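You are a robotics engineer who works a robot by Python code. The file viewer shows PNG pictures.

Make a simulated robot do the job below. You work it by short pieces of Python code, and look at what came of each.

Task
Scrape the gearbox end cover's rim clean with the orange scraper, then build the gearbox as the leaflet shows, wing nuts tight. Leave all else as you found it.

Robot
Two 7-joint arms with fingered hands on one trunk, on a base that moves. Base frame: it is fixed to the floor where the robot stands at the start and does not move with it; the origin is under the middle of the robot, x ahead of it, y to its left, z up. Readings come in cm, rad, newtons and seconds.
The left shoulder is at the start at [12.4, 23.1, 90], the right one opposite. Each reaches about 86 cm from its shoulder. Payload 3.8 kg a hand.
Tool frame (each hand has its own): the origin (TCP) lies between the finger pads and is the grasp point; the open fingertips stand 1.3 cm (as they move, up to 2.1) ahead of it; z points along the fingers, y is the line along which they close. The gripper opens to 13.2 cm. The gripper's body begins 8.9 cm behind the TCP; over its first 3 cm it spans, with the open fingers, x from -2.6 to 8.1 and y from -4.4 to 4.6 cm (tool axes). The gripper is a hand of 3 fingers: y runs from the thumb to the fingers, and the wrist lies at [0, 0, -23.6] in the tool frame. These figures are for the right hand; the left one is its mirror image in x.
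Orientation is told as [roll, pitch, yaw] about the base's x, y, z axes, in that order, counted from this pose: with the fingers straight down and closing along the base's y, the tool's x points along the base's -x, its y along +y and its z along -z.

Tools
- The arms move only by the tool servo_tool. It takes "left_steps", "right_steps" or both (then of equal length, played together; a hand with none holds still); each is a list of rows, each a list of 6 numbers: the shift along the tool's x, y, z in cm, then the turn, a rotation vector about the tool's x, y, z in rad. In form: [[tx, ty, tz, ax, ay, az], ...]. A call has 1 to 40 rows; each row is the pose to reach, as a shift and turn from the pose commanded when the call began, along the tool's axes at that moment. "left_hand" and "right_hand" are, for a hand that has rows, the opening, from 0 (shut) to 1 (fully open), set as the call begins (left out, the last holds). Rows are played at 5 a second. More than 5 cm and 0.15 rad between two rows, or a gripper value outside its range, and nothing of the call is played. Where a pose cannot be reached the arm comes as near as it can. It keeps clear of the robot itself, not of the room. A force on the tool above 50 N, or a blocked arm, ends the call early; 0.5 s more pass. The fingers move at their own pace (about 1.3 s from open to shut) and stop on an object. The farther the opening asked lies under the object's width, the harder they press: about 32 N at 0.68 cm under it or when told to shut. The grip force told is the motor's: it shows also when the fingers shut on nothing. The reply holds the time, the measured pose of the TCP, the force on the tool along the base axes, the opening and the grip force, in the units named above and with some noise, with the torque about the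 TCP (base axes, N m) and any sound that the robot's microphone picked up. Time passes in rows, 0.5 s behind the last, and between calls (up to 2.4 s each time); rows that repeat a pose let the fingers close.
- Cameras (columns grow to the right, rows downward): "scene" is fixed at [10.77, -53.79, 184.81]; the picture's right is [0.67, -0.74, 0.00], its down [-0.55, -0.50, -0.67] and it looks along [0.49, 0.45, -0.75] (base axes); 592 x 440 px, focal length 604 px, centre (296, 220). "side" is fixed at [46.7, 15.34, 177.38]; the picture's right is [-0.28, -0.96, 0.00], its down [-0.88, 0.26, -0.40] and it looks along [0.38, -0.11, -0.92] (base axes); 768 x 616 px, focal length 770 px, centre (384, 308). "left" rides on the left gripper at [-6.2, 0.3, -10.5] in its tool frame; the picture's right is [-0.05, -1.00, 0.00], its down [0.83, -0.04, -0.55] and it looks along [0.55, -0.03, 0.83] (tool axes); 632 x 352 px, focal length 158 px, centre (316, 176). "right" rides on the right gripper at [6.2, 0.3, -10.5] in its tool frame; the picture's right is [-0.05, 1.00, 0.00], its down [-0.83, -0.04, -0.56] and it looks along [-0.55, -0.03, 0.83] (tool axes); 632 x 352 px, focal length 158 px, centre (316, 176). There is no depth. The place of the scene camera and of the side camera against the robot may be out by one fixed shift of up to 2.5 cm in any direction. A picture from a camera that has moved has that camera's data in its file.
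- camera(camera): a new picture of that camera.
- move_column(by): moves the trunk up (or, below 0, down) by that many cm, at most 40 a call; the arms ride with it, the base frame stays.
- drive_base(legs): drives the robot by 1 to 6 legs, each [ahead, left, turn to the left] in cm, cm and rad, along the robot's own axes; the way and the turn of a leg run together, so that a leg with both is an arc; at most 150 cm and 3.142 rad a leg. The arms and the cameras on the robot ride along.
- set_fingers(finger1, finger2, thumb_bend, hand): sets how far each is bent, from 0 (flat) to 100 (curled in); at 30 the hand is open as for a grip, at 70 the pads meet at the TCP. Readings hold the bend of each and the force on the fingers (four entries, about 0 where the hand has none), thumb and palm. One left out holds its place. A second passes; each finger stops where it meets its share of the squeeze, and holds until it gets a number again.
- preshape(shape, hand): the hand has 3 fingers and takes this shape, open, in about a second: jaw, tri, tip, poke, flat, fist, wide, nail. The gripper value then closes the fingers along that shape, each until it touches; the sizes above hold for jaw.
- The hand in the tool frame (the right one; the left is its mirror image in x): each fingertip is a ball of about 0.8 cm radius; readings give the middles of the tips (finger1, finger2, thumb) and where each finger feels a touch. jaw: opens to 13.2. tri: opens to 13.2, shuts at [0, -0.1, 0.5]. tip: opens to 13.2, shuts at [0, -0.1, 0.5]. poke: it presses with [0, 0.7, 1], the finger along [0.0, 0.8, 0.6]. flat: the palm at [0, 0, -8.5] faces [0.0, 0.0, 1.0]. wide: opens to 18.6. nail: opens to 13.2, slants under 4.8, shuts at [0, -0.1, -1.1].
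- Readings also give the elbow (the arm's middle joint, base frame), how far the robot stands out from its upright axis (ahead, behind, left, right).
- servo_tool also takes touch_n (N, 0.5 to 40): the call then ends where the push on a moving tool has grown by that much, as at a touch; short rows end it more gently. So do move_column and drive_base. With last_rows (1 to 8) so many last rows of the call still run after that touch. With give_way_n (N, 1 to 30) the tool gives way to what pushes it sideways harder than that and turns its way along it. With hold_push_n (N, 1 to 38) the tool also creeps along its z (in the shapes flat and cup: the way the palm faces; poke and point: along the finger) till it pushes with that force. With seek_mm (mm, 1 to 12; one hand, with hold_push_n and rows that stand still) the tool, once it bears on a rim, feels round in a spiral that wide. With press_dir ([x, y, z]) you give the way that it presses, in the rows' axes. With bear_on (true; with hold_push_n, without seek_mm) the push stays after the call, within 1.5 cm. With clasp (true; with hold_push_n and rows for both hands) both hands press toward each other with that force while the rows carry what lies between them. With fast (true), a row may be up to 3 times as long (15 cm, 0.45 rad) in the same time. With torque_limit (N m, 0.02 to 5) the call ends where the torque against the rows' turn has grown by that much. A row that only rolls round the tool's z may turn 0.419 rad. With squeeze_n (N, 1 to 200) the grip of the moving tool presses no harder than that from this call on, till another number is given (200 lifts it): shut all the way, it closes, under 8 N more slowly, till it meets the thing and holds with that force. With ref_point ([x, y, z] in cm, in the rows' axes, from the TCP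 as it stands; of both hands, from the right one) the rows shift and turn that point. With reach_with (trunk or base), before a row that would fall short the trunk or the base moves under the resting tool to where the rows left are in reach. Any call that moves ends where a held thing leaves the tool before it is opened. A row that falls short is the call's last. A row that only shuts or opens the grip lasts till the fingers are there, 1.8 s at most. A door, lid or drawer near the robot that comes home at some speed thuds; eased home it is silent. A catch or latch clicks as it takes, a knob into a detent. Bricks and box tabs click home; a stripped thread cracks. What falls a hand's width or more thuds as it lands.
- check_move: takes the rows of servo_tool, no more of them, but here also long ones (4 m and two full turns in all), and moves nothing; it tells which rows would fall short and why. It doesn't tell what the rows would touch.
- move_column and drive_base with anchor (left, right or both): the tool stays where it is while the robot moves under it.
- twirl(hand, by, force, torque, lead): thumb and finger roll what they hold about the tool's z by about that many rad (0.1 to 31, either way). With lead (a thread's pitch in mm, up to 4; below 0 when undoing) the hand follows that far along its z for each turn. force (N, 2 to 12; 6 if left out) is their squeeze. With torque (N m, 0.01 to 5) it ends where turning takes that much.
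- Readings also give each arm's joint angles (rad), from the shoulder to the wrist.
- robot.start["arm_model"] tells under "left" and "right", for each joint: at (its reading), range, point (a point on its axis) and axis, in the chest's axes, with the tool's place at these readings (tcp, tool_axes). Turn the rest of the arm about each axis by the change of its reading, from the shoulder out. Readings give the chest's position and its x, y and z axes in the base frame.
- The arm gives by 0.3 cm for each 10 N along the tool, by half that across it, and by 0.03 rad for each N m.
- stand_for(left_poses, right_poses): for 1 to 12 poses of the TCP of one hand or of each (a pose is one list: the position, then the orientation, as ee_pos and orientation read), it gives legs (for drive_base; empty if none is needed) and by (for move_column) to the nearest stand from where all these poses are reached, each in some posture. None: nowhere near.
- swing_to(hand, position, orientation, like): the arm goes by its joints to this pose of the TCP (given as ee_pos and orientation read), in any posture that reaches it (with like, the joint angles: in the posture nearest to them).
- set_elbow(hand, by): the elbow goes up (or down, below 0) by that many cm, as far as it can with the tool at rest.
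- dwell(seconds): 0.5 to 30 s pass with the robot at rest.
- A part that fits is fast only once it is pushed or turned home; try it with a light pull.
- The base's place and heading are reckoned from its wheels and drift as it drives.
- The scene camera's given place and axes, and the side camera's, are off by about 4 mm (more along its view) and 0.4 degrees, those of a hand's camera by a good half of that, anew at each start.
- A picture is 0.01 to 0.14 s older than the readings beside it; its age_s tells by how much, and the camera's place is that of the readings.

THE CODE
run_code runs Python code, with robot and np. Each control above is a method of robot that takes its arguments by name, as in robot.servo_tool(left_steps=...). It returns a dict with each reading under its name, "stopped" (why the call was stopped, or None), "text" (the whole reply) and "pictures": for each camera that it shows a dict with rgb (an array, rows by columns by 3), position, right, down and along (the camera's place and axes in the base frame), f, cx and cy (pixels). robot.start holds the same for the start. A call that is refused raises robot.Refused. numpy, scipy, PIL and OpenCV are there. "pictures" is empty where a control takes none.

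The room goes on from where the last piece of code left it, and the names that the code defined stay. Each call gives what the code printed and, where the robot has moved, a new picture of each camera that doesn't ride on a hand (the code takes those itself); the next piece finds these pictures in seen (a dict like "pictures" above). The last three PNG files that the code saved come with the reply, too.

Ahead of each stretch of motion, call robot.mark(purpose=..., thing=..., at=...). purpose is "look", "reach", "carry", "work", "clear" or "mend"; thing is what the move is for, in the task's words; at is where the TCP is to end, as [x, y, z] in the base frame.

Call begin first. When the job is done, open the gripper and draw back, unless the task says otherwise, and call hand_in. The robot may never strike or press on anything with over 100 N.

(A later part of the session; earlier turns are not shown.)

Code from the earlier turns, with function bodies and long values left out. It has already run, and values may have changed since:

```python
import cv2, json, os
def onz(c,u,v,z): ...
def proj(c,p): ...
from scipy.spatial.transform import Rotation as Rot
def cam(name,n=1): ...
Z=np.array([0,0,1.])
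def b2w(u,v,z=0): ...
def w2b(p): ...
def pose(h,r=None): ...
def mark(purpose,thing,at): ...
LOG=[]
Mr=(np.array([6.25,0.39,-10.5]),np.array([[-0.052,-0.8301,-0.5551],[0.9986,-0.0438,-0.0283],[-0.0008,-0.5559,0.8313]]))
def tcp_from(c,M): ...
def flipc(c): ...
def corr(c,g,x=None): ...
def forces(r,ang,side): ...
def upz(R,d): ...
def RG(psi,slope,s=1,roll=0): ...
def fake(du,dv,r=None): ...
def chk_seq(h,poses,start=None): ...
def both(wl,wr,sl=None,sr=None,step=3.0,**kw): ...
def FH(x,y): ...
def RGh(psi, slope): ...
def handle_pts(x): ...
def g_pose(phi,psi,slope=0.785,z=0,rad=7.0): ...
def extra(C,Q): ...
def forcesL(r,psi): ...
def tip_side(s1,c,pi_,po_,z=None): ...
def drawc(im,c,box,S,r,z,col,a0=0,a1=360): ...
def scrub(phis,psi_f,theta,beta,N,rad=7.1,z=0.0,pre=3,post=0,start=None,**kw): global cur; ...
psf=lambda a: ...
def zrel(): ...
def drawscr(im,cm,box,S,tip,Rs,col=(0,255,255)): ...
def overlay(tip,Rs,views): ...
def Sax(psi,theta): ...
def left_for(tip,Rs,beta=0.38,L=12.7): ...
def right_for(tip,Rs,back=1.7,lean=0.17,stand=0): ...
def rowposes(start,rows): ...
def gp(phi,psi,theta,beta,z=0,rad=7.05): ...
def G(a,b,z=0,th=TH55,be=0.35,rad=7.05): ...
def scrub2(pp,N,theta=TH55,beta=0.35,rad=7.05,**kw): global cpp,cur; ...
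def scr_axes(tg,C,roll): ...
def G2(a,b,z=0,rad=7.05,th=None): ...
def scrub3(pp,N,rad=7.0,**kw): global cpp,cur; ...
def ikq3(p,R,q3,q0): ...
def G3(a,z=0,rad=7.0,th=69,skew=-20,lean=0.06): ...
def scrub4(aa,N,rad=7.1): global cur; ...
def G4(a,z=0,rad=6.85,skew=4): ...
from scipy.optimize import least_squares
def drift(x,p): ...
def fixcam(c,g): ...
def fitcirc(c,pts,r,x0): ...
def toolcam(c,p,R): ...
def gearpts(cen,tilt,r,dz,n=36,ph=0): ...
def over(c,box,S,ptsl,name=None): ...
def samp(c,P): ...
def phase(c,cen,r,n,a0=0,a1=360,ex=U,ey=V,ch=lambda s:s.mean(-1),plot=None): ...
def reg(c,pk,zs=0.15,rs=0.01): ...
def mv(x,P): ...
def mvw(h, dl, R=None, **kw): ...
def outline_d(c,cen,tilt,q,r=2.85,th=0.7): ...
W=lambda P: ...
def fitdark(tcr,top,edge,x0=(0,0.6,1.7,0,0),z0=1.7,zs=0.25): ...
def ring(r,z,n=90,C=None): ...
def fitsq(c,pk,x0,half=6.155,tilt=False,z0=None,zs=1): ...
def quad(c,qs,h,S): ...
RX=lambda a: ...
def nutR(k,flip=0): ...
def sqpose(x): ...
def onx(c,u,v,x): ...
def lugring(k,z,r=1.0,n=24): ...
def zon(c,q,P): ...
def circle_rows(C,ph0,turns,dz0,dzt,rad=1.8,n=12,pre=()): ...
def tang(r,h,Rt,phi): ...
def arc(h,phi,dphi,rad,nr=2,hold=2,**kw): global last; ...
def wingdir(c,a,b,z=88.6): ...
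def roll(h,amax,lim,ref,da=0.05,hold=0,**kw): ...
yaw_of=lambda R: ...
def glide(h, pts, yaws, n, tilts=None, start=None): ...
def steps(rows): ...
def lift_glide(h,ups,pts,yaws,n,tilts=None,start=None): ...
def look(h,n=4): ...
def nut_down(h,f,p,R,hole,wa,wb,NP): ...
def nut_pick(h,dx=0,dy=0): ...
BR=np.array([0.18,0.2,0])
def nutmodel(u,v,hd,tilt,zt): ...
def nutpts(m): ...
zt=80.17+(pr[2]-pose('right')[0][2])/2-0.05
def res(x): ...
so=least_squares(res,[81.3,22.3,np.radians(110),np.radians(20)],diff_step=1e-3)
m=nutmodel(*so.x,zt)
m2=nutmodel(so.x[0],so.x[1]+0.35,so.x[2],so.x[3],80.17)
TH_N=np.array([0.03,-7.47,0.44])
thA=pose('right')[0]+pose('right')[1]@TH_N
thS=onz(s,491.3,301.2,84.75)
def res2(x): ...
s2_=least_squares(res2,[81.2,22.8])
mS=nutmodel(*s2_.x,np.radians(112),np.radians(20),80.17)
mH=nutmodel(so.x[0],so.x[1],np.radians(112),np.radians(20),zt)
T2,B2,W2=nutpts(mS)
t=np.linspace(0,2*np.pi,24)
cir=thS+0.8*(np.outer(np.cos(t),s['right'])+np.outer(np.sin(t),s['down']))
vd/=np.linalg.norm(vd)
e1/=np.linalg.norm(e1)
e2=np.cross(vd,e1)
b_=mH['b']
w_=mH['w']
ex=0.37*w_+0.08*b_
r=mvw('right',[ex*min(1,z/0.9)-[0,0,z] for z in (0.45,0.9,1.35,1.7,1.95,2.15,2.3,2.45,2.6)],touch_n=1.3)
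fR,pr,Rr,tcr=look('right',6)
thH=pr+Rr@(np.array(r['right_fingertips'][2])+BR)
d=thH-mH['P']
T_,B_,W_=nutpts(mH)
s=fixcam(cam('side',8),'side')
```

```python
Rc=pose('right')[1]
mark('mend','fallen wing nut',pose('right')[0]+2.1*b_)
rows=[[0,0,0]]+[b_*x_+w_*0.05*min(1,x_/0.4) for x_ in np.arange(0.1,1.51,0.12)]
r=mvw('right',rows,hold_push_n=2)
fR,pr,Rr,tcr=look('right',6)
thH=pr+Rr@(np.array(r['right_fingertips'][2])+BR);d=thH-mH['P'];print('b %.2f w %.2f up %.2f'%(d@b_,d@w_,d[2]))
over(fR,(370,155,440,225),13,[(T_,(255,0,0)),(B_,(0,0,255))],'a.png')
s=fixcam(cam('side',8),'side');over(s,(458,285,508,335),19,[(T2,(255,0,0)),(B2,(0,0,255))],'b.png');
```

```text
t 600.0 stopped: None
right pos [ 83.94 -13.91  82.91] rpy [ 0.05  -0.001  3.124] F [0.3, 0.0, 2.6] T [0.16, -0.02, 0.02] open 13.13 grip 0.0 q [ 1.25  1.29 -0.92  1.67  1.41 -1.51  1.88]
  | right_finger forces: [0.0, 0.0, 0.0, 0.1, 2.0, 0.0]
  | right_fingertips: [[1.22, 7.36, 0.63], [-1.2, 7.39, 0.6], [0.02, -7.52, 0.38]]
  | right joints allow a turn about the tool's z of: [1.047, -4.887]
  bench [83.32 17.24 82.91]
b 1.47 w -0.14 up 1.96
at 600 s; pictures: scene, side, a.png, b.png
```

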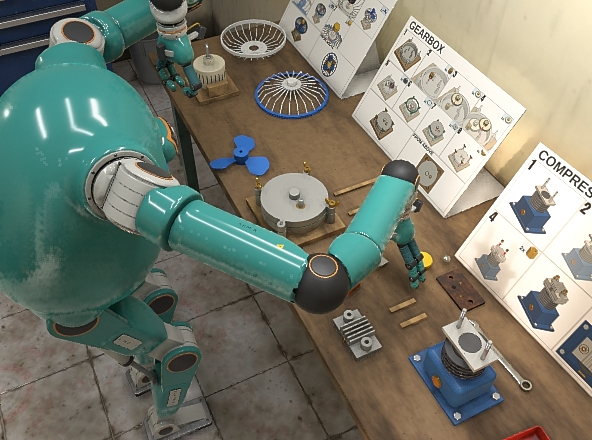

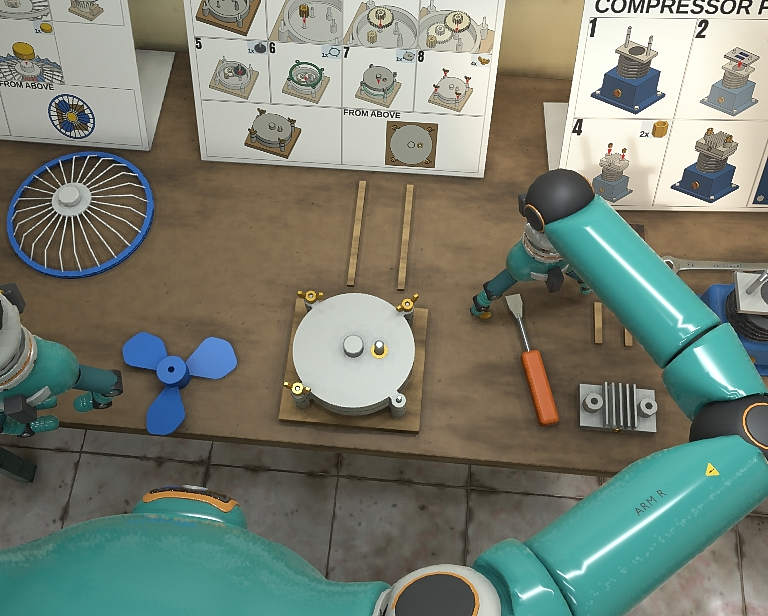

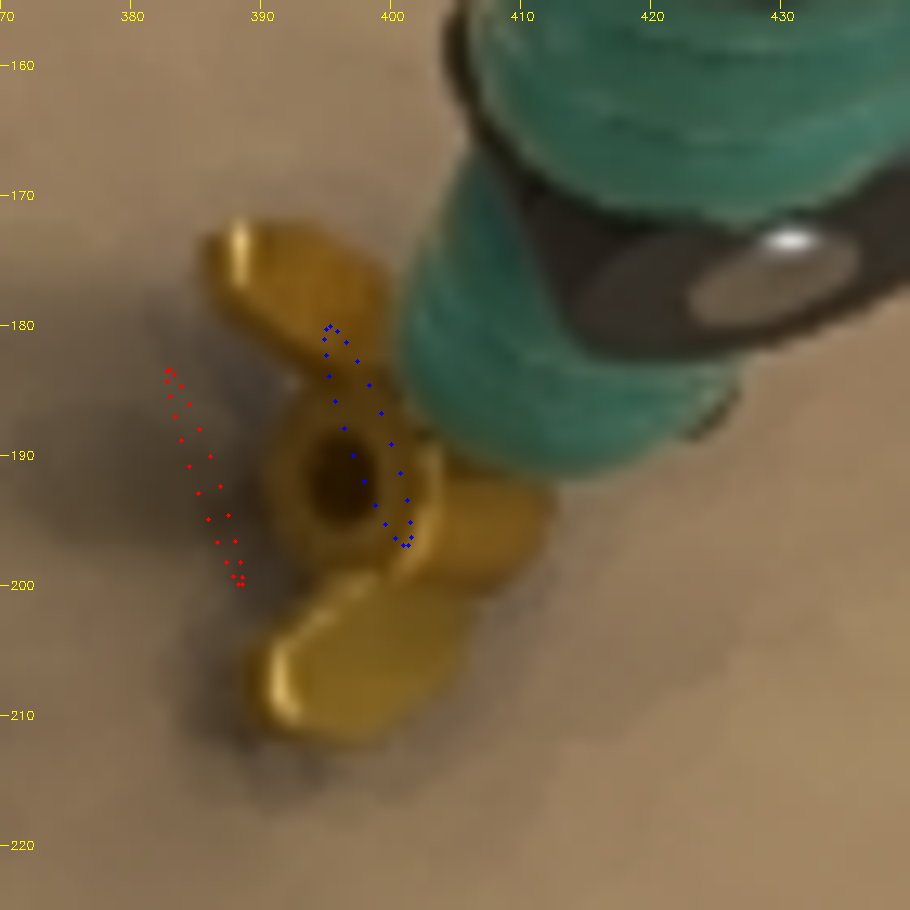

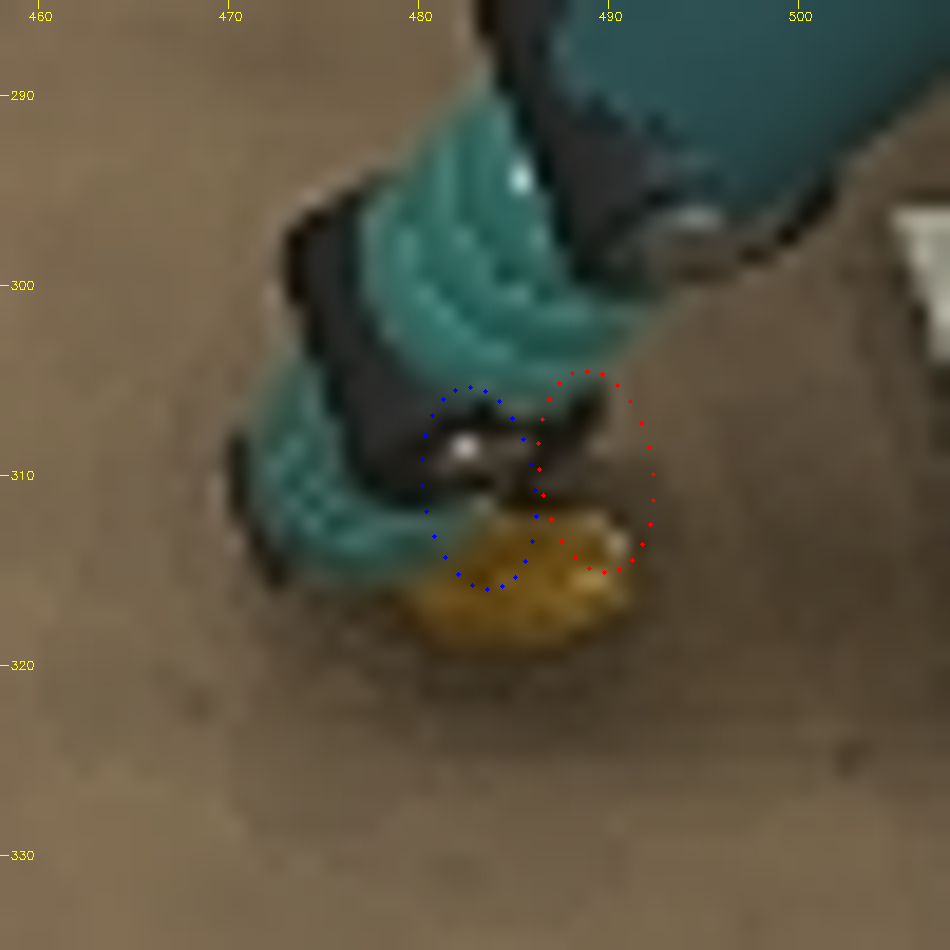

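```python
def tipmodel(u,v,hd,th,zt):
    b=b2w(np.cos(hd),np.sin(hd),0);w=b2w(np.sin(hd),-np.cos(hd),0)
    a=-b*np.cos(th)+Z*np.sin(th);r_=b*np.sin(th)+Z*np.cos(th)
    P=b2w(u,v,zt);bot=P+0.725*r_
    return dict(b=b,w=w,a=a,r=r_,P=P,top=bot+a,bot=bot)
def fit_tip(hole,wa,wb,x0):
    def res(x):
        m=tipmodel(*x[:4],x[4])
        return np.r_[proj(fR,m['top'])-hole,proj(fR,m['bot']-1.38*m['w']+1.7*m['a'])-wa,proj(fR,m['bot']+1.38*m['w']+1.7*m['a'])-wb,(x[4]-zt)*10]
    so=least_squares(res,x0);print(so.x[:2],np.degrees(so.x[2:4]),so.x[4],np.round(so.fun,1));return tipmodel(*so.x)
mt=fit_tip((396.5,191.7),(387.2,175),(390.5,208),[81.2,23.8,np.radians(112),0.3,zt])
d=thH-mt['P'];print('ball rel pivot: b %.2f w %.2f up %.2f; local h %.2f r %.2f'%(d@mt['b'],d@mt['w'],d[2],d@mt['a'],d@mt['r']))
T3,B3,W3=nutpts(mt)
over(fR,(370,155,440,225),13,[(T3,(255,0,0)),(B3,(0,0,255)),(W3,(0,255,0))],'a.png');
```

```text
[81.72 24.05] [98.83 21.11] 80.14811728132835 [-0.3  0.9 -0.2  1.2  0.4 -1.7  0.4]
ball rel pivot: b 0.29 w -0.75 up 1.92; local h 0.42 r 1.90
at 600 s; pictures: a.png
```

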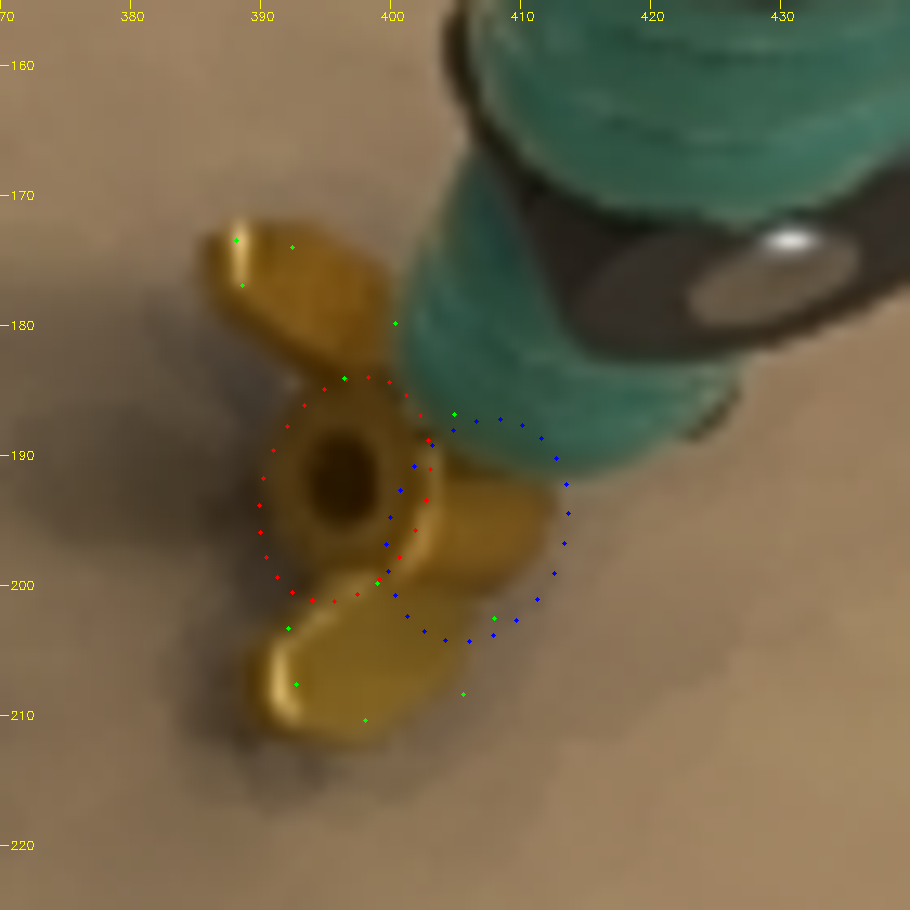

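```python
def full(x):
    u,v,z,hd,th,ro=x
    b=b2w(np.cos(hd),np.sin(hd),0);w=b2w(np.sin(hd),-np.cos(hd),0)
    a=-b*np.cos(th)+Z*np.sin(th);r_=b*np.sin(th)+Z*np.cos(th)
    w2=w*np.cos(ro)-r_*np.sin(ro);r2=r_*np.cos(ro)+w*np.sin(ro)
    bot=b2w(u,v,z);return dict(b=b,w=w2,a=a,r=r2,w0=w,r0=r_,bot=bot,top=bot+a,P=bot-0.725*r_)
Lp=lambda m,x_,h_,r_=0.17:m['bot']+x_*m['w']+h_*m['a']+r_*m['r']
def fit_full(feats,sil,x0):
    t=np.linspace(0,2*np.pi,180)
    def res(x):
        m=full(x);o=[]
        for k,q in feats: o+=list(proj(fR,Lp(m,*k))-q)
        qb=proj(fR,m['bot']+0.725*(np.outer(np.cos(t),m['w0'])+np.outer(np.sin(t),m['r0'])))
        for q in sil: o.append(np.linalg.norm(qb-q,axis=1).min())
        return np.r_[o,(m['P'][2]-zt)*8]
    so=least_squares(res,x0,diff_step=1e-4);print(so.x[:3],np.degrees(so.x[3:]),np.round(so.fun,1));return full(so.x)
mt=fit_full([((0,1.0,0),(396.5,191.7)),((1.2,1.7),(391.3,205.3)),((1.55,1.7),(392,210.5)),((-1.55,1.7),(388.5,172.3)),((-1.2,1.7),(388.6,177.5)),((1.3,0.5),(405.7,205)),((1.65,1.25),(398.5,212))],[(412.5,195),(410.5,198.7),(407.5,200.5)],[81.5,24.2,80.8,np.radians(105),0.3,0.3])
d=thH-mt['P'];print('ball rel pivot: b %.2f w %.2f up %.2f; local h %.2f r %.2f'%(d@mt['b'],d@mt['w0'],d[2],d@mt['a'],d@mt['r0']))
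T3,B3,W3=nutpts(mt);print('wing heights',np.round(W3[:,2]-0.17*2*mt['r'][2]-zt,2))
over(fR,(370,155,440,225),13,[(T3,(255,0,0)),(B3,(0,0,255)),(W3,(0,255,0))],'a.png');
sh=b2w(-0.32,-0.06,0.06)
over(s,(458,285,508,335),19,[(T3+sh,(255,0,0)),(B3+sh,(0,0,255)),(W3+sh,(0,255,0))],'b.png');
print('thumb side',w2b(onz(s,476.5,309.6,82.35)),'thumb hand',w2b(thH))
```

```text
[81.16 24.39 80.77] [111.9   10.82  23.03] [-0.  -0.6  0.6  0.6  0.4 -0.1 -0.6  0.2 -0.2 -0.9 -0.3  1.7 -0.8 -0.6  0.8  0.2  0.9 -0.4]
ball rel pivot: b 0.06 w -0.27 up 2.02; local h 0.32 r 1.99
wing heights [0.26 0.1  0.11 0.23 0.36 0.42 0.81 1.1  1.37 1.42 1.29 0.97]
thumb side [80.61 24.52 82.35] thumb hand [80.94 24.22 82.07]
at 600 s; pictures: a.png, b.png
```

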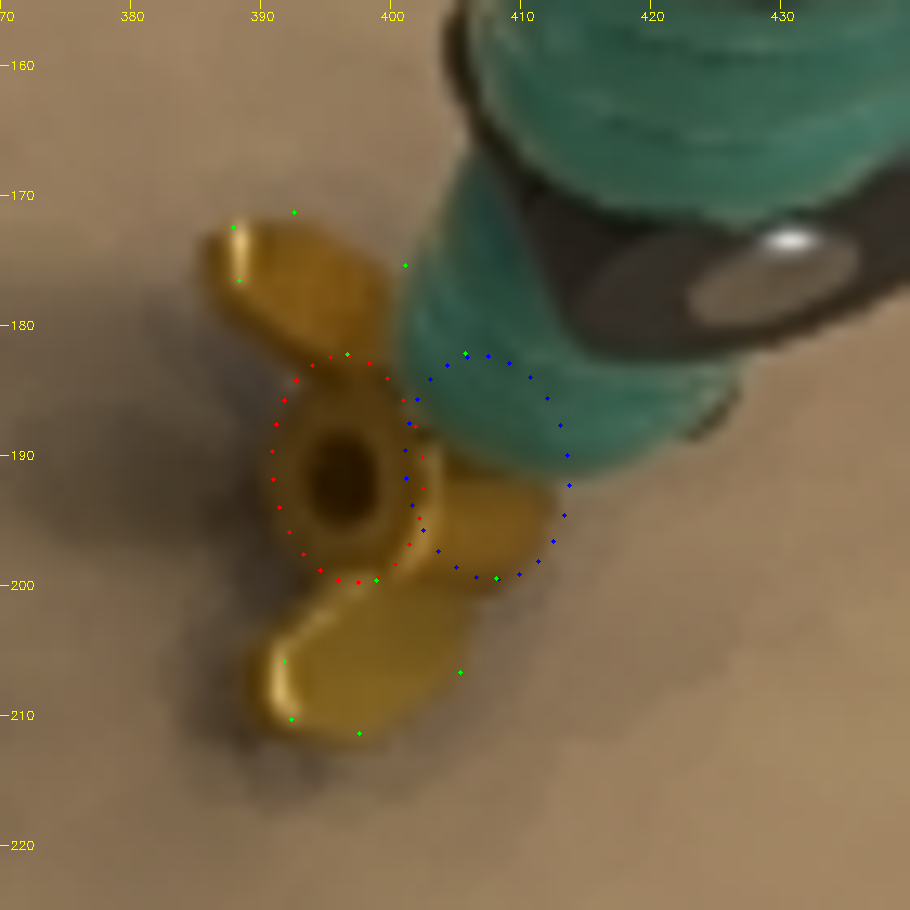

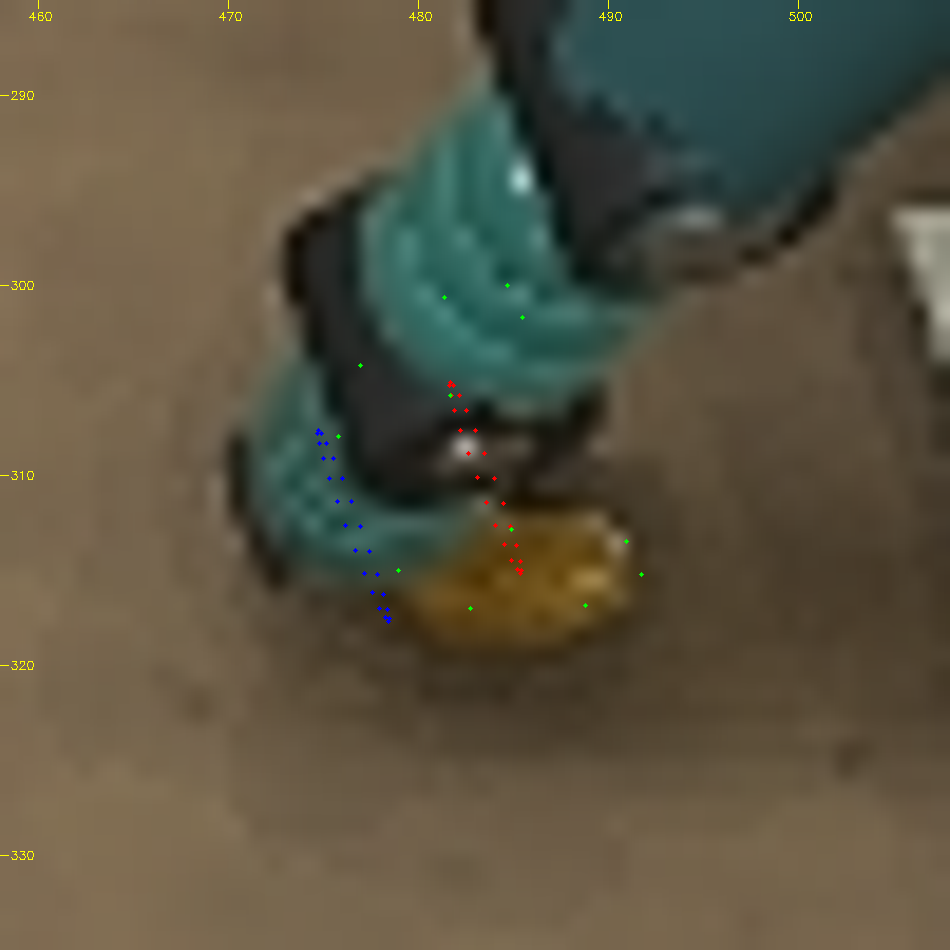

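```python
rows=[b_*x_+w_*0.08*min(1,x_/0.6) for x_ in np.arange(0.1,1.11,0.125)]
r=mvw('right',rows,hold_push_n=1.5)
fR,pr,Rr,tcr=look('right',6)
thH=pr+Rr@(np.array(r['right_fingertips'][2])+BR);d=thH-mH['P'];print('b %.2f w %.2f up %.2f'%(d@b_,d@w_,d[2]))
over(fR,(370,155,440,225),13,[(T3,(255,0,0)),(B3,(0,0,255))],'a.png')
s=fixcam(cam('side',8),'side');over(s,(450,285,500,335),19,[],'b.png');
```

```text
t 602.4 stopped: None
right pos [ 84.05 -12.95  82.77] rpy [ 0.054 -0.001  3.127] F [-0.2, 0.2, 0.8] T [-0.01, 0.03, 0.0] open 13.02 grip 0.0 q [ 1.25  1.28 -0.93  1.7   1.4  -1.52  1.92]
  | right_finger forces: [0.0, 0.0, 0.1, 0.0, 0.0, 0.0]
  | right_fingertips: [[1.22, 7.36, 0.63], [-1.2, 7.39, 0.6], [0.02, -7.52, 0.38]]
  | right joints allow a turn about the tool's z of: [1.047, -4.887]
  bench [83.08 18.17 82.77]
b 2.48 w 0.05 up 1.87
at 603 s; pictures: scene, side, a.png, b.png
```

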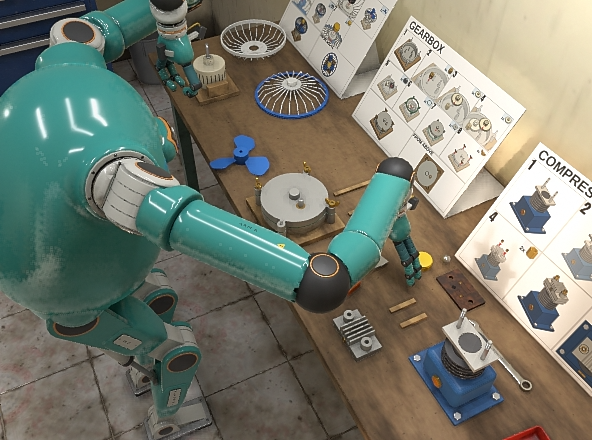

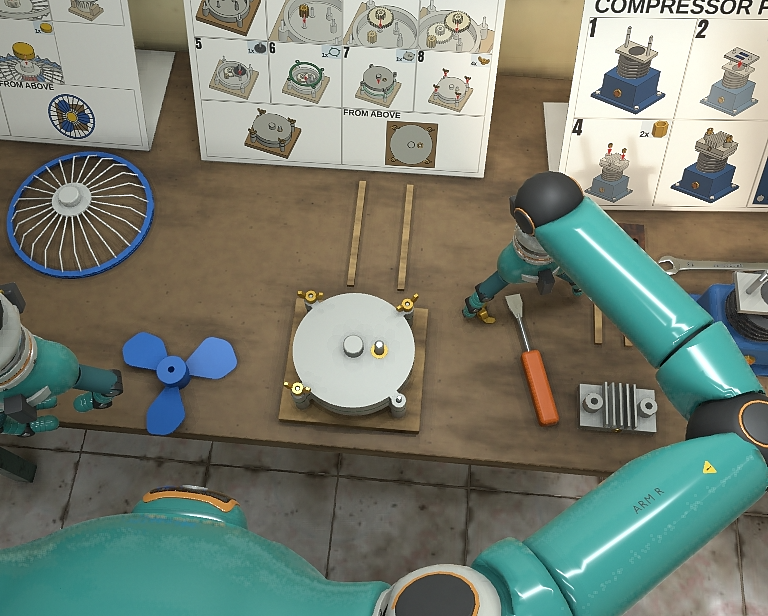

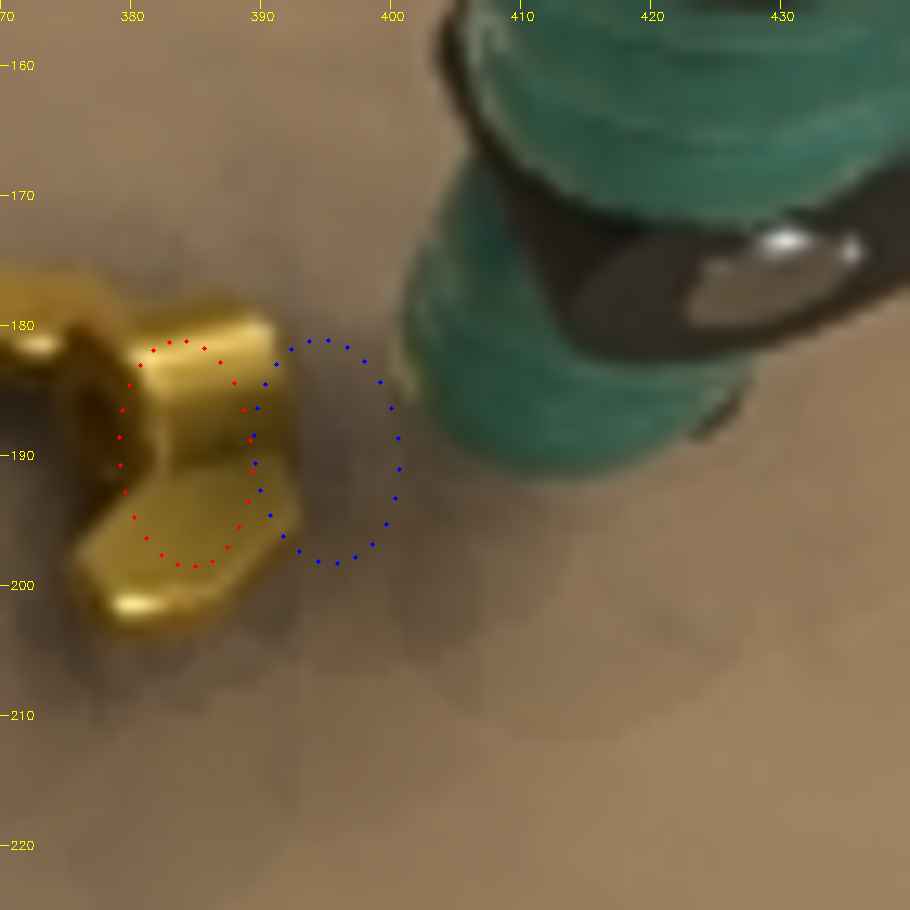

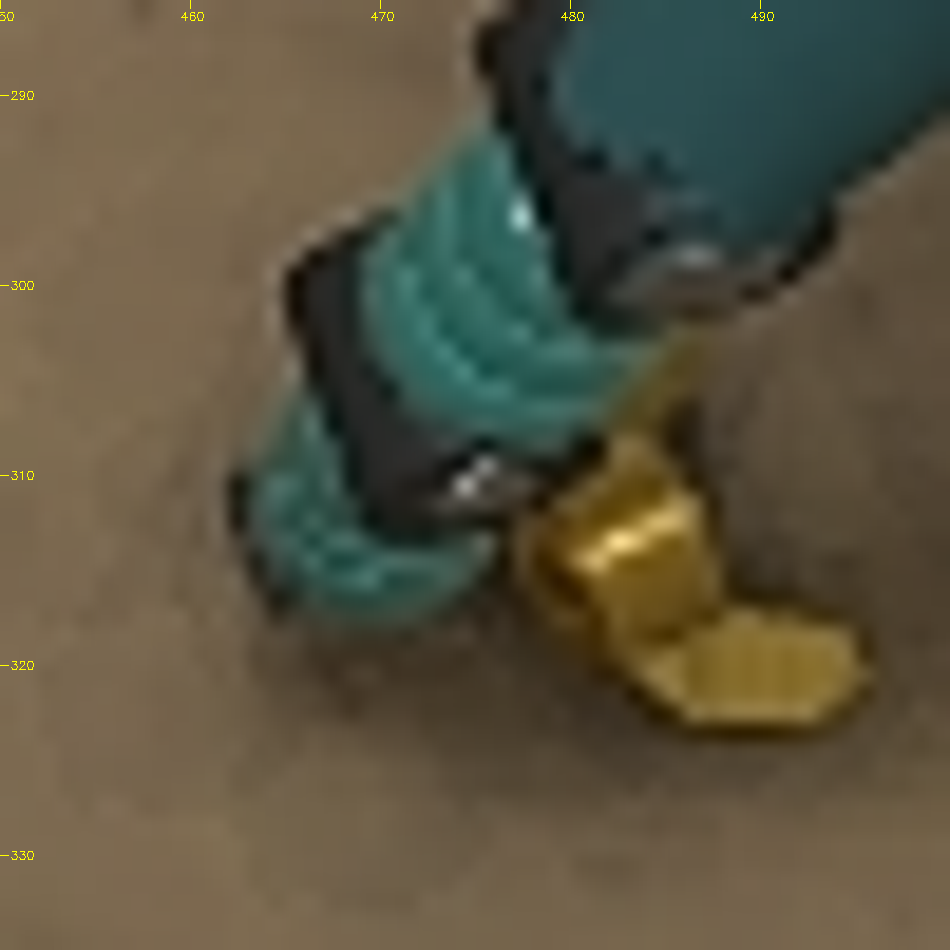

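```python
fr_={}
for L_ in LOG:
    t_=(L_.get('r') or {}).get('time')
    if L_['hand']=='right' and t_ and t_>594: fr_[t_]=L_
print(list(fr_))
FS={}
for t_,c in fr_.items():
    f=flipc(corr(c,'right'));p,R=tcp_from(c,Mr);FS[t_]=(f,p,R)
ts=sorted(FS);f0,p0_,R0f=FS[ts[1]]
g=lambda f:cv2.cvtColor(np.ascontiguousarray(f['rgb']).astype(np.uint8),cv2.COLOR_RGB2GRAY)
mask=np.zeros((352,632),np.uint8);mask[215:345,20:375]=255;mask[140:230,235:372]=255;mask[240:345,420:632]=255
q0=cv2.goodFeaturesToTrack(g(f0),150,0.01,5,mask=mask).reshape(-1,2)
P0=np.array([onz(f0,*(q+0.5),80.5) for q in q0])
TRUE={}
for t_ in ts:
    f,p,R=FS[t_];gs=(np.array([proj(f,P) for P in P0])-0.5).astype(np.float32)
    q1,st,er=cv2.calcOpticalFlowPyrLK(g(f0),g(f),q0.astype(np.float32),gs.copy(),winSize=(13,13),maxLevel=1,flags=cv2.OPTFLOW_USE_INITIAL_FLOW)
    ok=st.ravel()>0;C_=f['position']
    def res(x): return (proj(f,Rot.from_rotvec(x[3:]).apply(P0[ok]-C_)+C_-x[:3])-(q1[ok]+0.5)).ravel()
    so=least_squares(res,np.zeros(6),loss='soft_l1',f_scale=0.3)
    Rc_=Rot.from_rotvec(so.x[3:]).as_matrix()
    th_=p+R@(np.array(fr_[t_]['r']['right_fingertips'][2])*[0,1,1]+BR)
    thc=Rc_.T@(th_-C_+so.x[:3])+C_;d=thc-mH['P'];TRUE[t_]=(so.x,thc)
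    print(t_,ok.sum(),np.round(so.x[:3],2),'rms %.2f'%np.median(np.abs(so.fun)),'thumb b %.2f w %.2f up %.2f'%(d@b_,d@w_,d[2]))
over(fR,(355,160,425,220),14,[],'a.png');
```

```text
[594.8, 597.0, 600.0, 602.4]
594.8 78 [-0.14 -0.05  0.17] rms 0.35 thumb b -0.15 w -0.54 up 4.79
597.0 79 [ 0. -0.  0.] rms 0.00 thumb b 0.12 w -0.13 up 2.55
600.0 77 [0.13 0.14 0.24] rms 0.42 thumb b 1.57 w -0.09 up 2.21
602.4 77 [0.04 0.3  0.17] rms 0.93 thumb b 2.71 w 0.00 up 2.03
at 603 s; pictures: a.png
```

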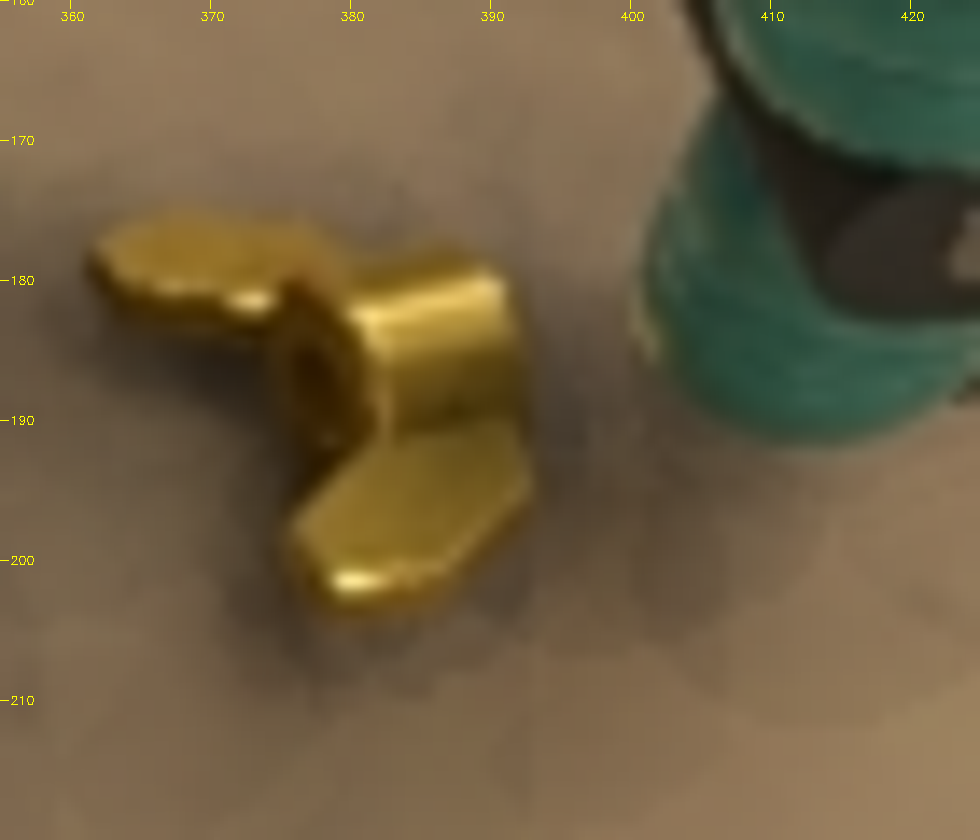

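```python
D={594.8:dict(hole=None,w=[(1,0,(404.8,217)),(1,1,(397.5,223)),(1,2,(391.3,223)),(1,3,(389.7,219)),(-1,0,(393.7,192.2)),(-1,1,(384.5,192)),(-1,2,(379.8,194.5)),(-1,3,(381.3,197.8))],sb=[(401.3,196.8),(406.3,209.3)],st=[(390.3,199.7),(395.5,212)],x0=[81.6,23.2,81.2,1.95,-0.5,0]),
 600.0:dict(hole=(396.5,191.7),w=[(1,0,(405.7,205)),(1,1,(398.5,212)),(1,2,(392,210.5)),(1,3,(391.3,205.3)),(-1,2,(388.5,172.3)),(-1,3,(388.6,177.5))],sb=[(412.5,195),(410.5,198.7),(407.5,200.5)],st=[(390.2,191),(403.3,192)],x0=[81.16,24.39,80.77,1.95,0.19,0.4]),
 602.4:dict(hole=(377.7,186.7),w=[(1,0,(393,194.3)),(1,1,(387.5,200.7)),(1,2,(378.7,201.3)),(1,3,(376,197.5)),(-1,0,(376,176)),(-1,1,(367,175.3)),(-1,2,(361.8,177.8)),(-1,3,(364.5,180.3))],sb=[(390.5,179.5),(392,185),(392.5,189.5)],st=[(382.3,188.5),(380.3,182.5),(374.3,184.5)],x0=[80.7,23.6,80.8,2.15,0,-0.4])}
tt=np.linspace(0,2*np.pi,360)
def resj(X):
    Wp=X[:8].reshape(4,2);o=list((Wp-[[1.3,0.5],[1.65,1.25],[1.55,1.7],[1.2,1.7]]).ravel()*2)
    for i,(t_,d) in enumerate(D.items()):
        m=full(X[8+6*i:14+6*i]);f=FS[t_][0];ring_=0.725*(np.outer(np.cos(tt),m['w0'])+np.outer(np.sin(tt),m['r0']))
        if d['hole']: o+=list(proj(f,m['top'])-d['hole'])
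        for sg,k,q in d['w']: o+=list(proj(f,Lp(m,sg*Wp[k,0],Wp[k,1]))-q)
        for nm,c_ in(('sb','bot'),('st','top')):
            qb=proj(f,m[c_]+ring_)
            for q in d[nm]: o.append(np.linalg.norm(qb-q,axis=1).min())
        low=min((m['bot']+ring_)[:,2].min(),(m['top']+ring_)[:,2].min())
        o.append((low-(80.17+0.145-TRUE[t_][0][2]-0.1))*10)
    return np.array(o)
X0=np.r_[1.3,0.5,1.65,1.25,1.55,1.7,1.2,1.7,np.concatenate([d['x0'] for d in D.values()])]
sj=least_squares(resj,X0,diff_step=1e-4);X=sj.x;print(X[:8].reshape(4,2),np.sqrt(np.mean(sj.fun**2)))
MM={}
for i,t_ in enumerate(D):
    x_=X[8+6*i:14+6*i];m=MM[t_]=full(x_);f,p,R=FS[t_]
    th_=p+R@(np.array(fr_[t_]['r']['right_fingertips'][2])*[0,1,1]+BR);d=th_-m['bot']
    print(t_,np.round(x_[:3],2),np.round(np.degrees(x_[3:]),1),'ball: h %.2f w %.2f r %.2f | b %.2f'%(d@m['a'],d@m['w0'],d@m['r0'],d@m['b']))
m=MM[602.4];Wp=X[:8].reshape(4,2)
W4=np.array([Lp(m,sg*a_,h_) for sg in(1,-1) for a_,h_ in Wp]);T4,B4,_=nutpts(m)
over(fR,(355,160,425,220),14,[(T4,(255,0,0)),(B4,(0,0,255)),(W4,(0,255,0))],'a.png');
sh=b2w(-0.3,-0.05+0.2,0.07)
over(s,(455,290,505,335),19,[(T4+sh,(255,0,0)),(B4+sh,(0,0,255)),(W4+sh,(0,255,0))],'b.png');
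```

```text
[[1.25 0.43]
 [1.67 1.18]
 [1.53 1.75]
 [1.12 1.74]] 0.3851195626771152
594.8 [81.36 23.55 81.13] [113.9 -26.7   0.3] ball: h -0.93 w -0.46 r 3.57 | b -0.77
600.0 [81.15 24.36 80.68] [114.   15.3  24.8] ball: h 0.41 w -0.26 r 1.33 | b -0.04
602.4 [80.78 23.86 80.76] [121.2  -1.1 -18. ] ball: h -1.23 w 0.66 r 1.20 | b 1.20
at 603 s; pictures: a.png, b.png
```

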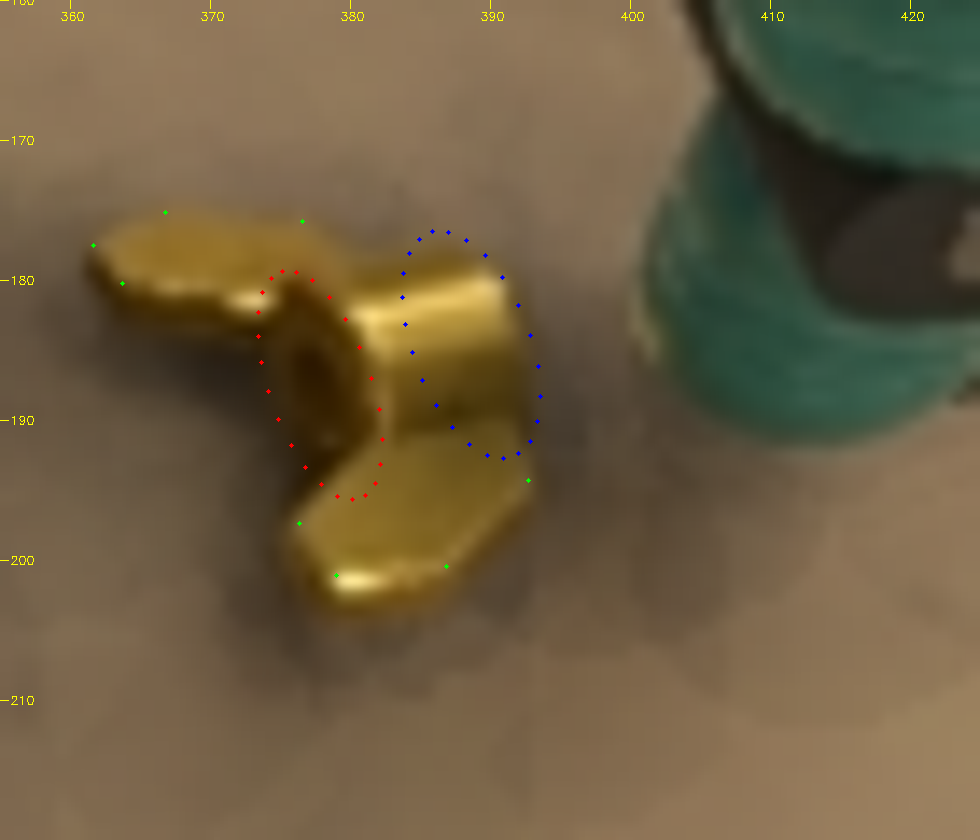

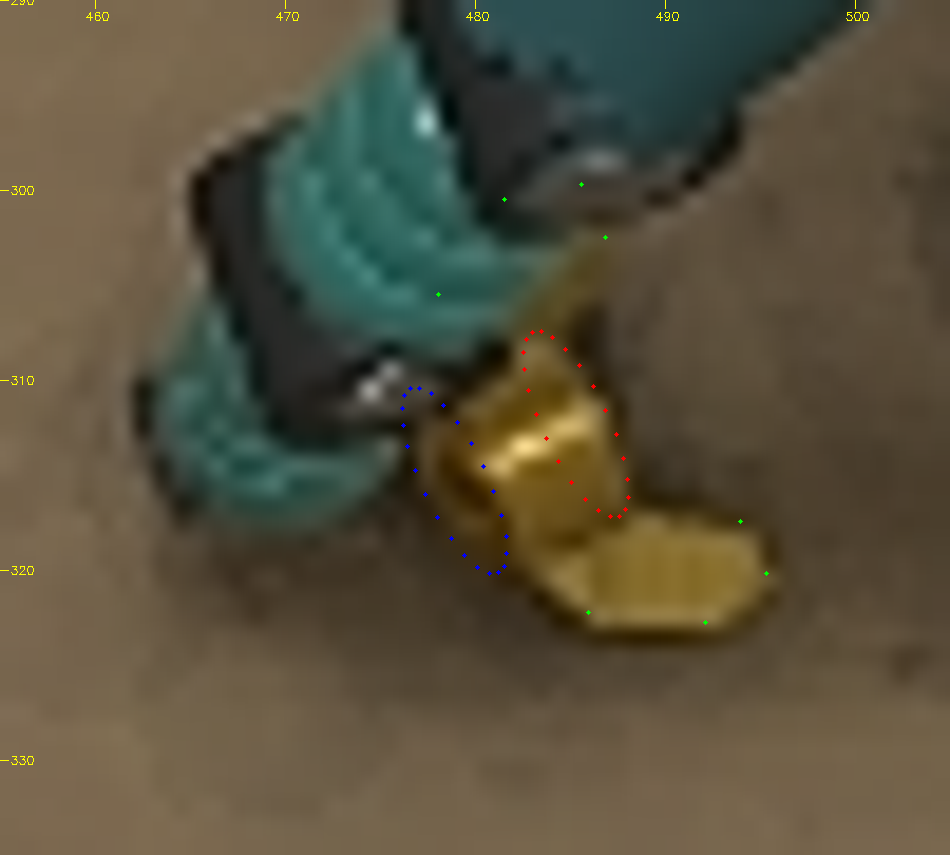

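```python
RH=0.64
def resk(x,d,f,zt_):
    m=full(x[:6]);ring_=x[6]*(np.outer(np.cos(tt),m['w0'])+np.outer(np.sin(tt),m['r0']));o=[]
    if d['hole']: o+=list(proj(f,m['top'])-d['hole'])
    for sg,k,q in d['w']: o+=list(proj(f,Lp(m,sg*Wp[k,0],Wp[k,1]))-q)
    for nm,c_ in(('sb','bot'),('st','top')):
        qb=proj(f,m[c_]+ring_)
        for q in d[nm]: o.append(np.linalg.norm(qb-q,axis=1).min())
    low=min((m['bot']+ring_)[:,2].min(),(m['top']+ring_)[:,2].min())
    return np.r_[o,(low-zt_)*10]
d=dict(D[602.4]);d['sb']=[(390.3,179.3),(391.8,184),(392.5,189.5),(388,177.9)]
ztc=80.17+0.145-TRUE[602.4][0][2]-0.1
sk=least_squares(resk,np.r_[X[20:26],0.66],args=(d,fR,ztc),diff_step=1e-4);print(sk.x[:3],np.degrees(sk.x[3:6]),sk.x[6],np.sqrt(np.mean(sk.fun**2)))
m=full(sk.x[:6]);dd=thH-m['bot'];b_=m['b'];w_=m['w0'];print('ball now b %.2f w %.2f up %.2f'%(dd@b_,dd@w_,dd[2]))
want=m['bot']-0.45*b_;ex=want-thH;ex[2]=0;print(ex)
mark('mend','fallen wing nut',pose('right')[0]+ex+[0,0,0.2])
pA=pose('right')[0]
r=mvw('right',[[0,0,0.5],ex*0.3+[0,0,0.9],ex*0.75+[0,0,1.0],ex+[0,0,0.85],ex+[0,0,0.7]])
fR,pr,Rr,tcr=look('right',6)
over(fR,(375,155,445,220),14,[],'a.png')
s=fixcam(cam('side',8),'side');over(s,(458,290,508,335),19,[],'b.png');
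thH=pr+Rr@(np.array(r['right_fingertips'][2])*[0,1,1]+BR);dd=thH-m['bot'];print('ball now b %.2f w %.2f up %.2f'%(dd@b_,dd@w_,dd[2]))
```

```text
[80.74 23.88 80.7 ] [121.18  -0.46 -17.69] 0.6523753635213507 0.435538771492016
ball now b 1.16 w 0.70 up 1.28
[-0.4  -1.71  0.  ]
t 604.0 stopped: None
right pos [ 83.7  -14.67  83.41] rpy [0.055 0.    3.125] F [-0.9, -0.6, -0.1] T [0.01, 0.0, -0.07] open 13.17 grip 0.1 q [ 1.25  1.31 -0.91  1.67  1.42 -1.52  1.87]
  | right_finger forces: [0.1, 0.0, 0.0, 0.0, 0.0, 0.1]
  | right_fingertips: [[1.22, 7.36, 0.63], [-1.2, 7.39, 0.6], [0.07, -7.57, 0.32]]
  | right joints allow a turn about the tool's z of: [1.047, -4.887]
  bench [83.37 16.44 83.41]
ball now b -0.38 w -0.19 up 1.88
at 604 s; pictures: scene, side, a.png, b.png
```

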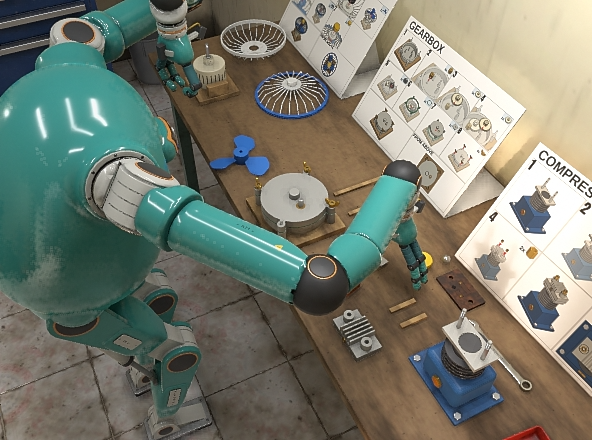

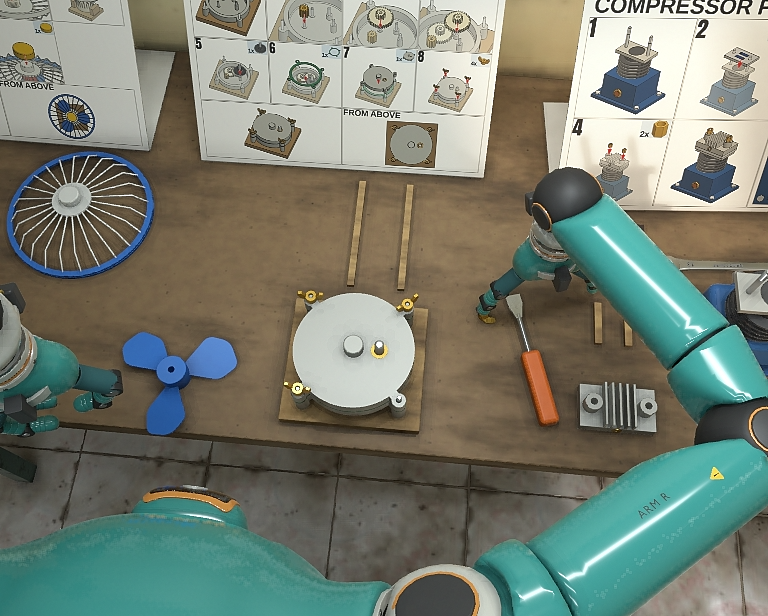

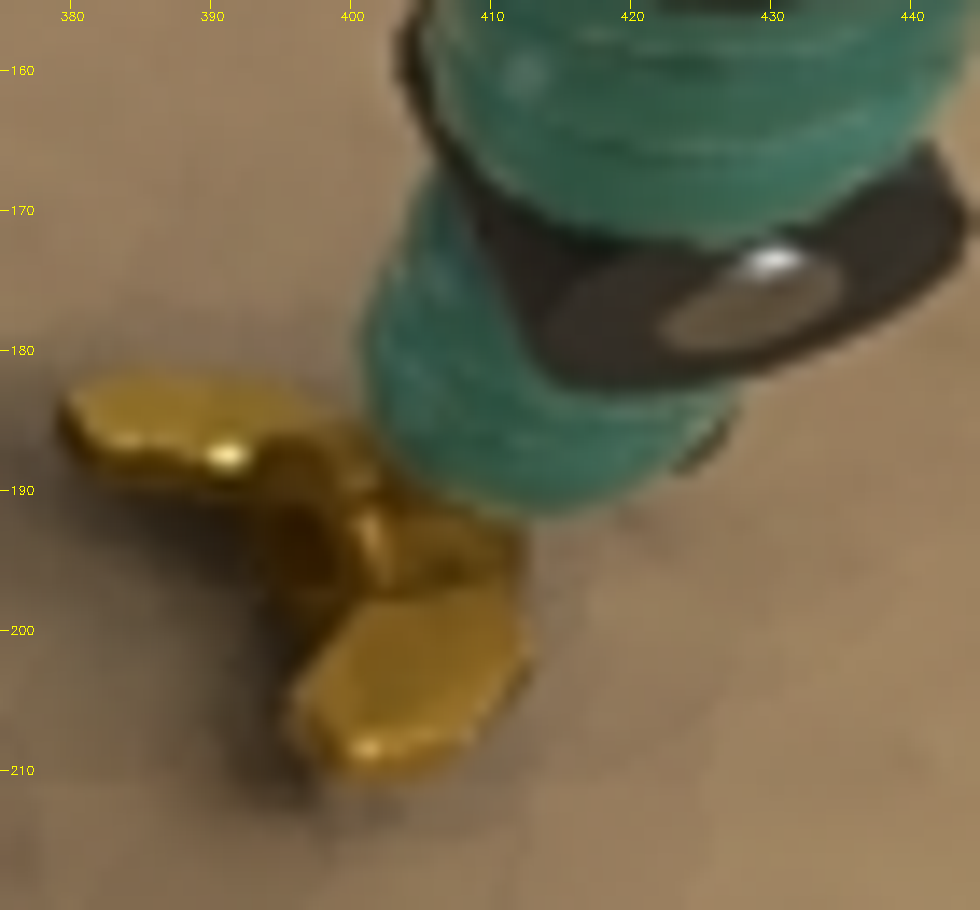

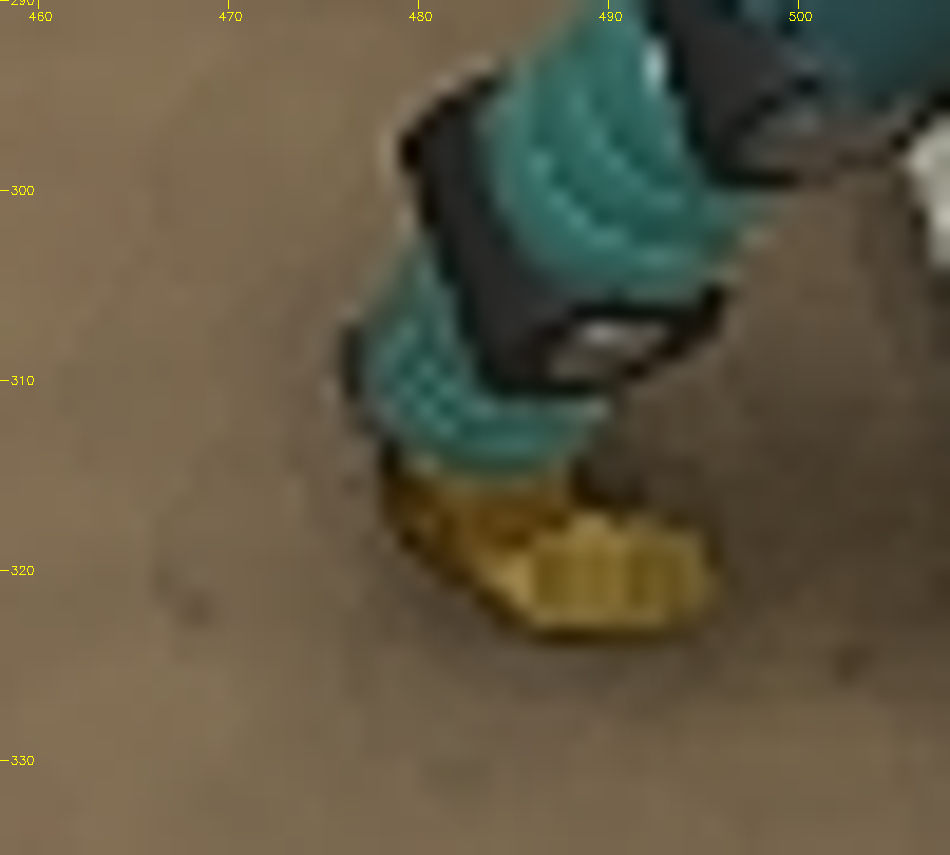

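```python
feats=[((0,1.0,0),(397,194.2)),((Wp[0,0],Wp[0,1]),(412.7,202)),((Wp[1,0],Wp[1,1]),(408.7,207.7)),((Wp[2,0],Wp[2,1]),(400.8,208.5)),((Wp[3,0],Wp[3,1]),(396,204.7)),((-Wp[2,0],Wp[2,1]),(379.7,184)),((-Wp[3,0],Wp[3,1]),(382.5,186.5)),((-Wp[1,0],Wp[1,1]),(386,182))]
# nut in side-camera frame from the previous (unhidden) picture: base-face centre and wing corners
mSd=full(np.r_[sk.x[:3],sk.x[3:6]])
def rs_(x):
    m_=full(np.r_[x[0],x[1],80.17+0.65,sk.x[3:6]])
    return np.r_[proj(s,m_['bot'])-(479.5,315.6),proj(s,Lp(m_,-Wp[0,0],Wp[0,1]))-(486,322.7),proj(s,Lp(m_,-Wp[1,0],Wp[1,1]))-(492.8,322.9),proj(s,Lp(m_,-Wp[2,0],Wp[2,1]))-(495.4,320.3),proj(s,Lp(m_,-Wp[3,0],Wp[3,1]))-(494.2,317.8)]
ss=least_squares(rs_,[80.4,24]);print(ss.x,np.round(ss.fun,1));botS=b2w(*ss.x,80.82)
def rel_off(feats,ballS,zprior):
    def rr(dv):
        m_=dict(m);m_['bot']=thH-dv;o=[]
        for k,q in feats: o+=list((proj(fR,Lp(m_,*k))-q)/2.5)
        return np.r_[o,(proj(s,botS+dv)-ballS)/0.6,(dv[2]-zprior)/0.2]
    so=least_squares(rr,[0,0,1.8]);dv=so.x;print('ball rel base centre: b %.2f w %.2f up %.2f'%(dv@b_,dv@w_,dv[2]),np.round(so.fun,1));return dv
dv=rel_off(feats,(483.2,309.0),1.9)
print(pose('right')[0]-pA)
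```

```text
[80.44 23.97] [-0.3  0.   0.3 -0.2 -0.3  0.1  0.3  0.1  0.1 -0.1]
ball rel base centre: b -0.35 w -0.09 up 1.95 [-0.2 -0.1  0.  -0.3 -0.4 -0.1 -0.3 -0.2  0.3 -0.2 -0.1 -0.1 -0.2 -0.  -0.7 -0.3  0.6  0.4  0.3]
[-0.35 -1.72  0.64]
at 604 s; pictures: none, as the robot has not moved
```

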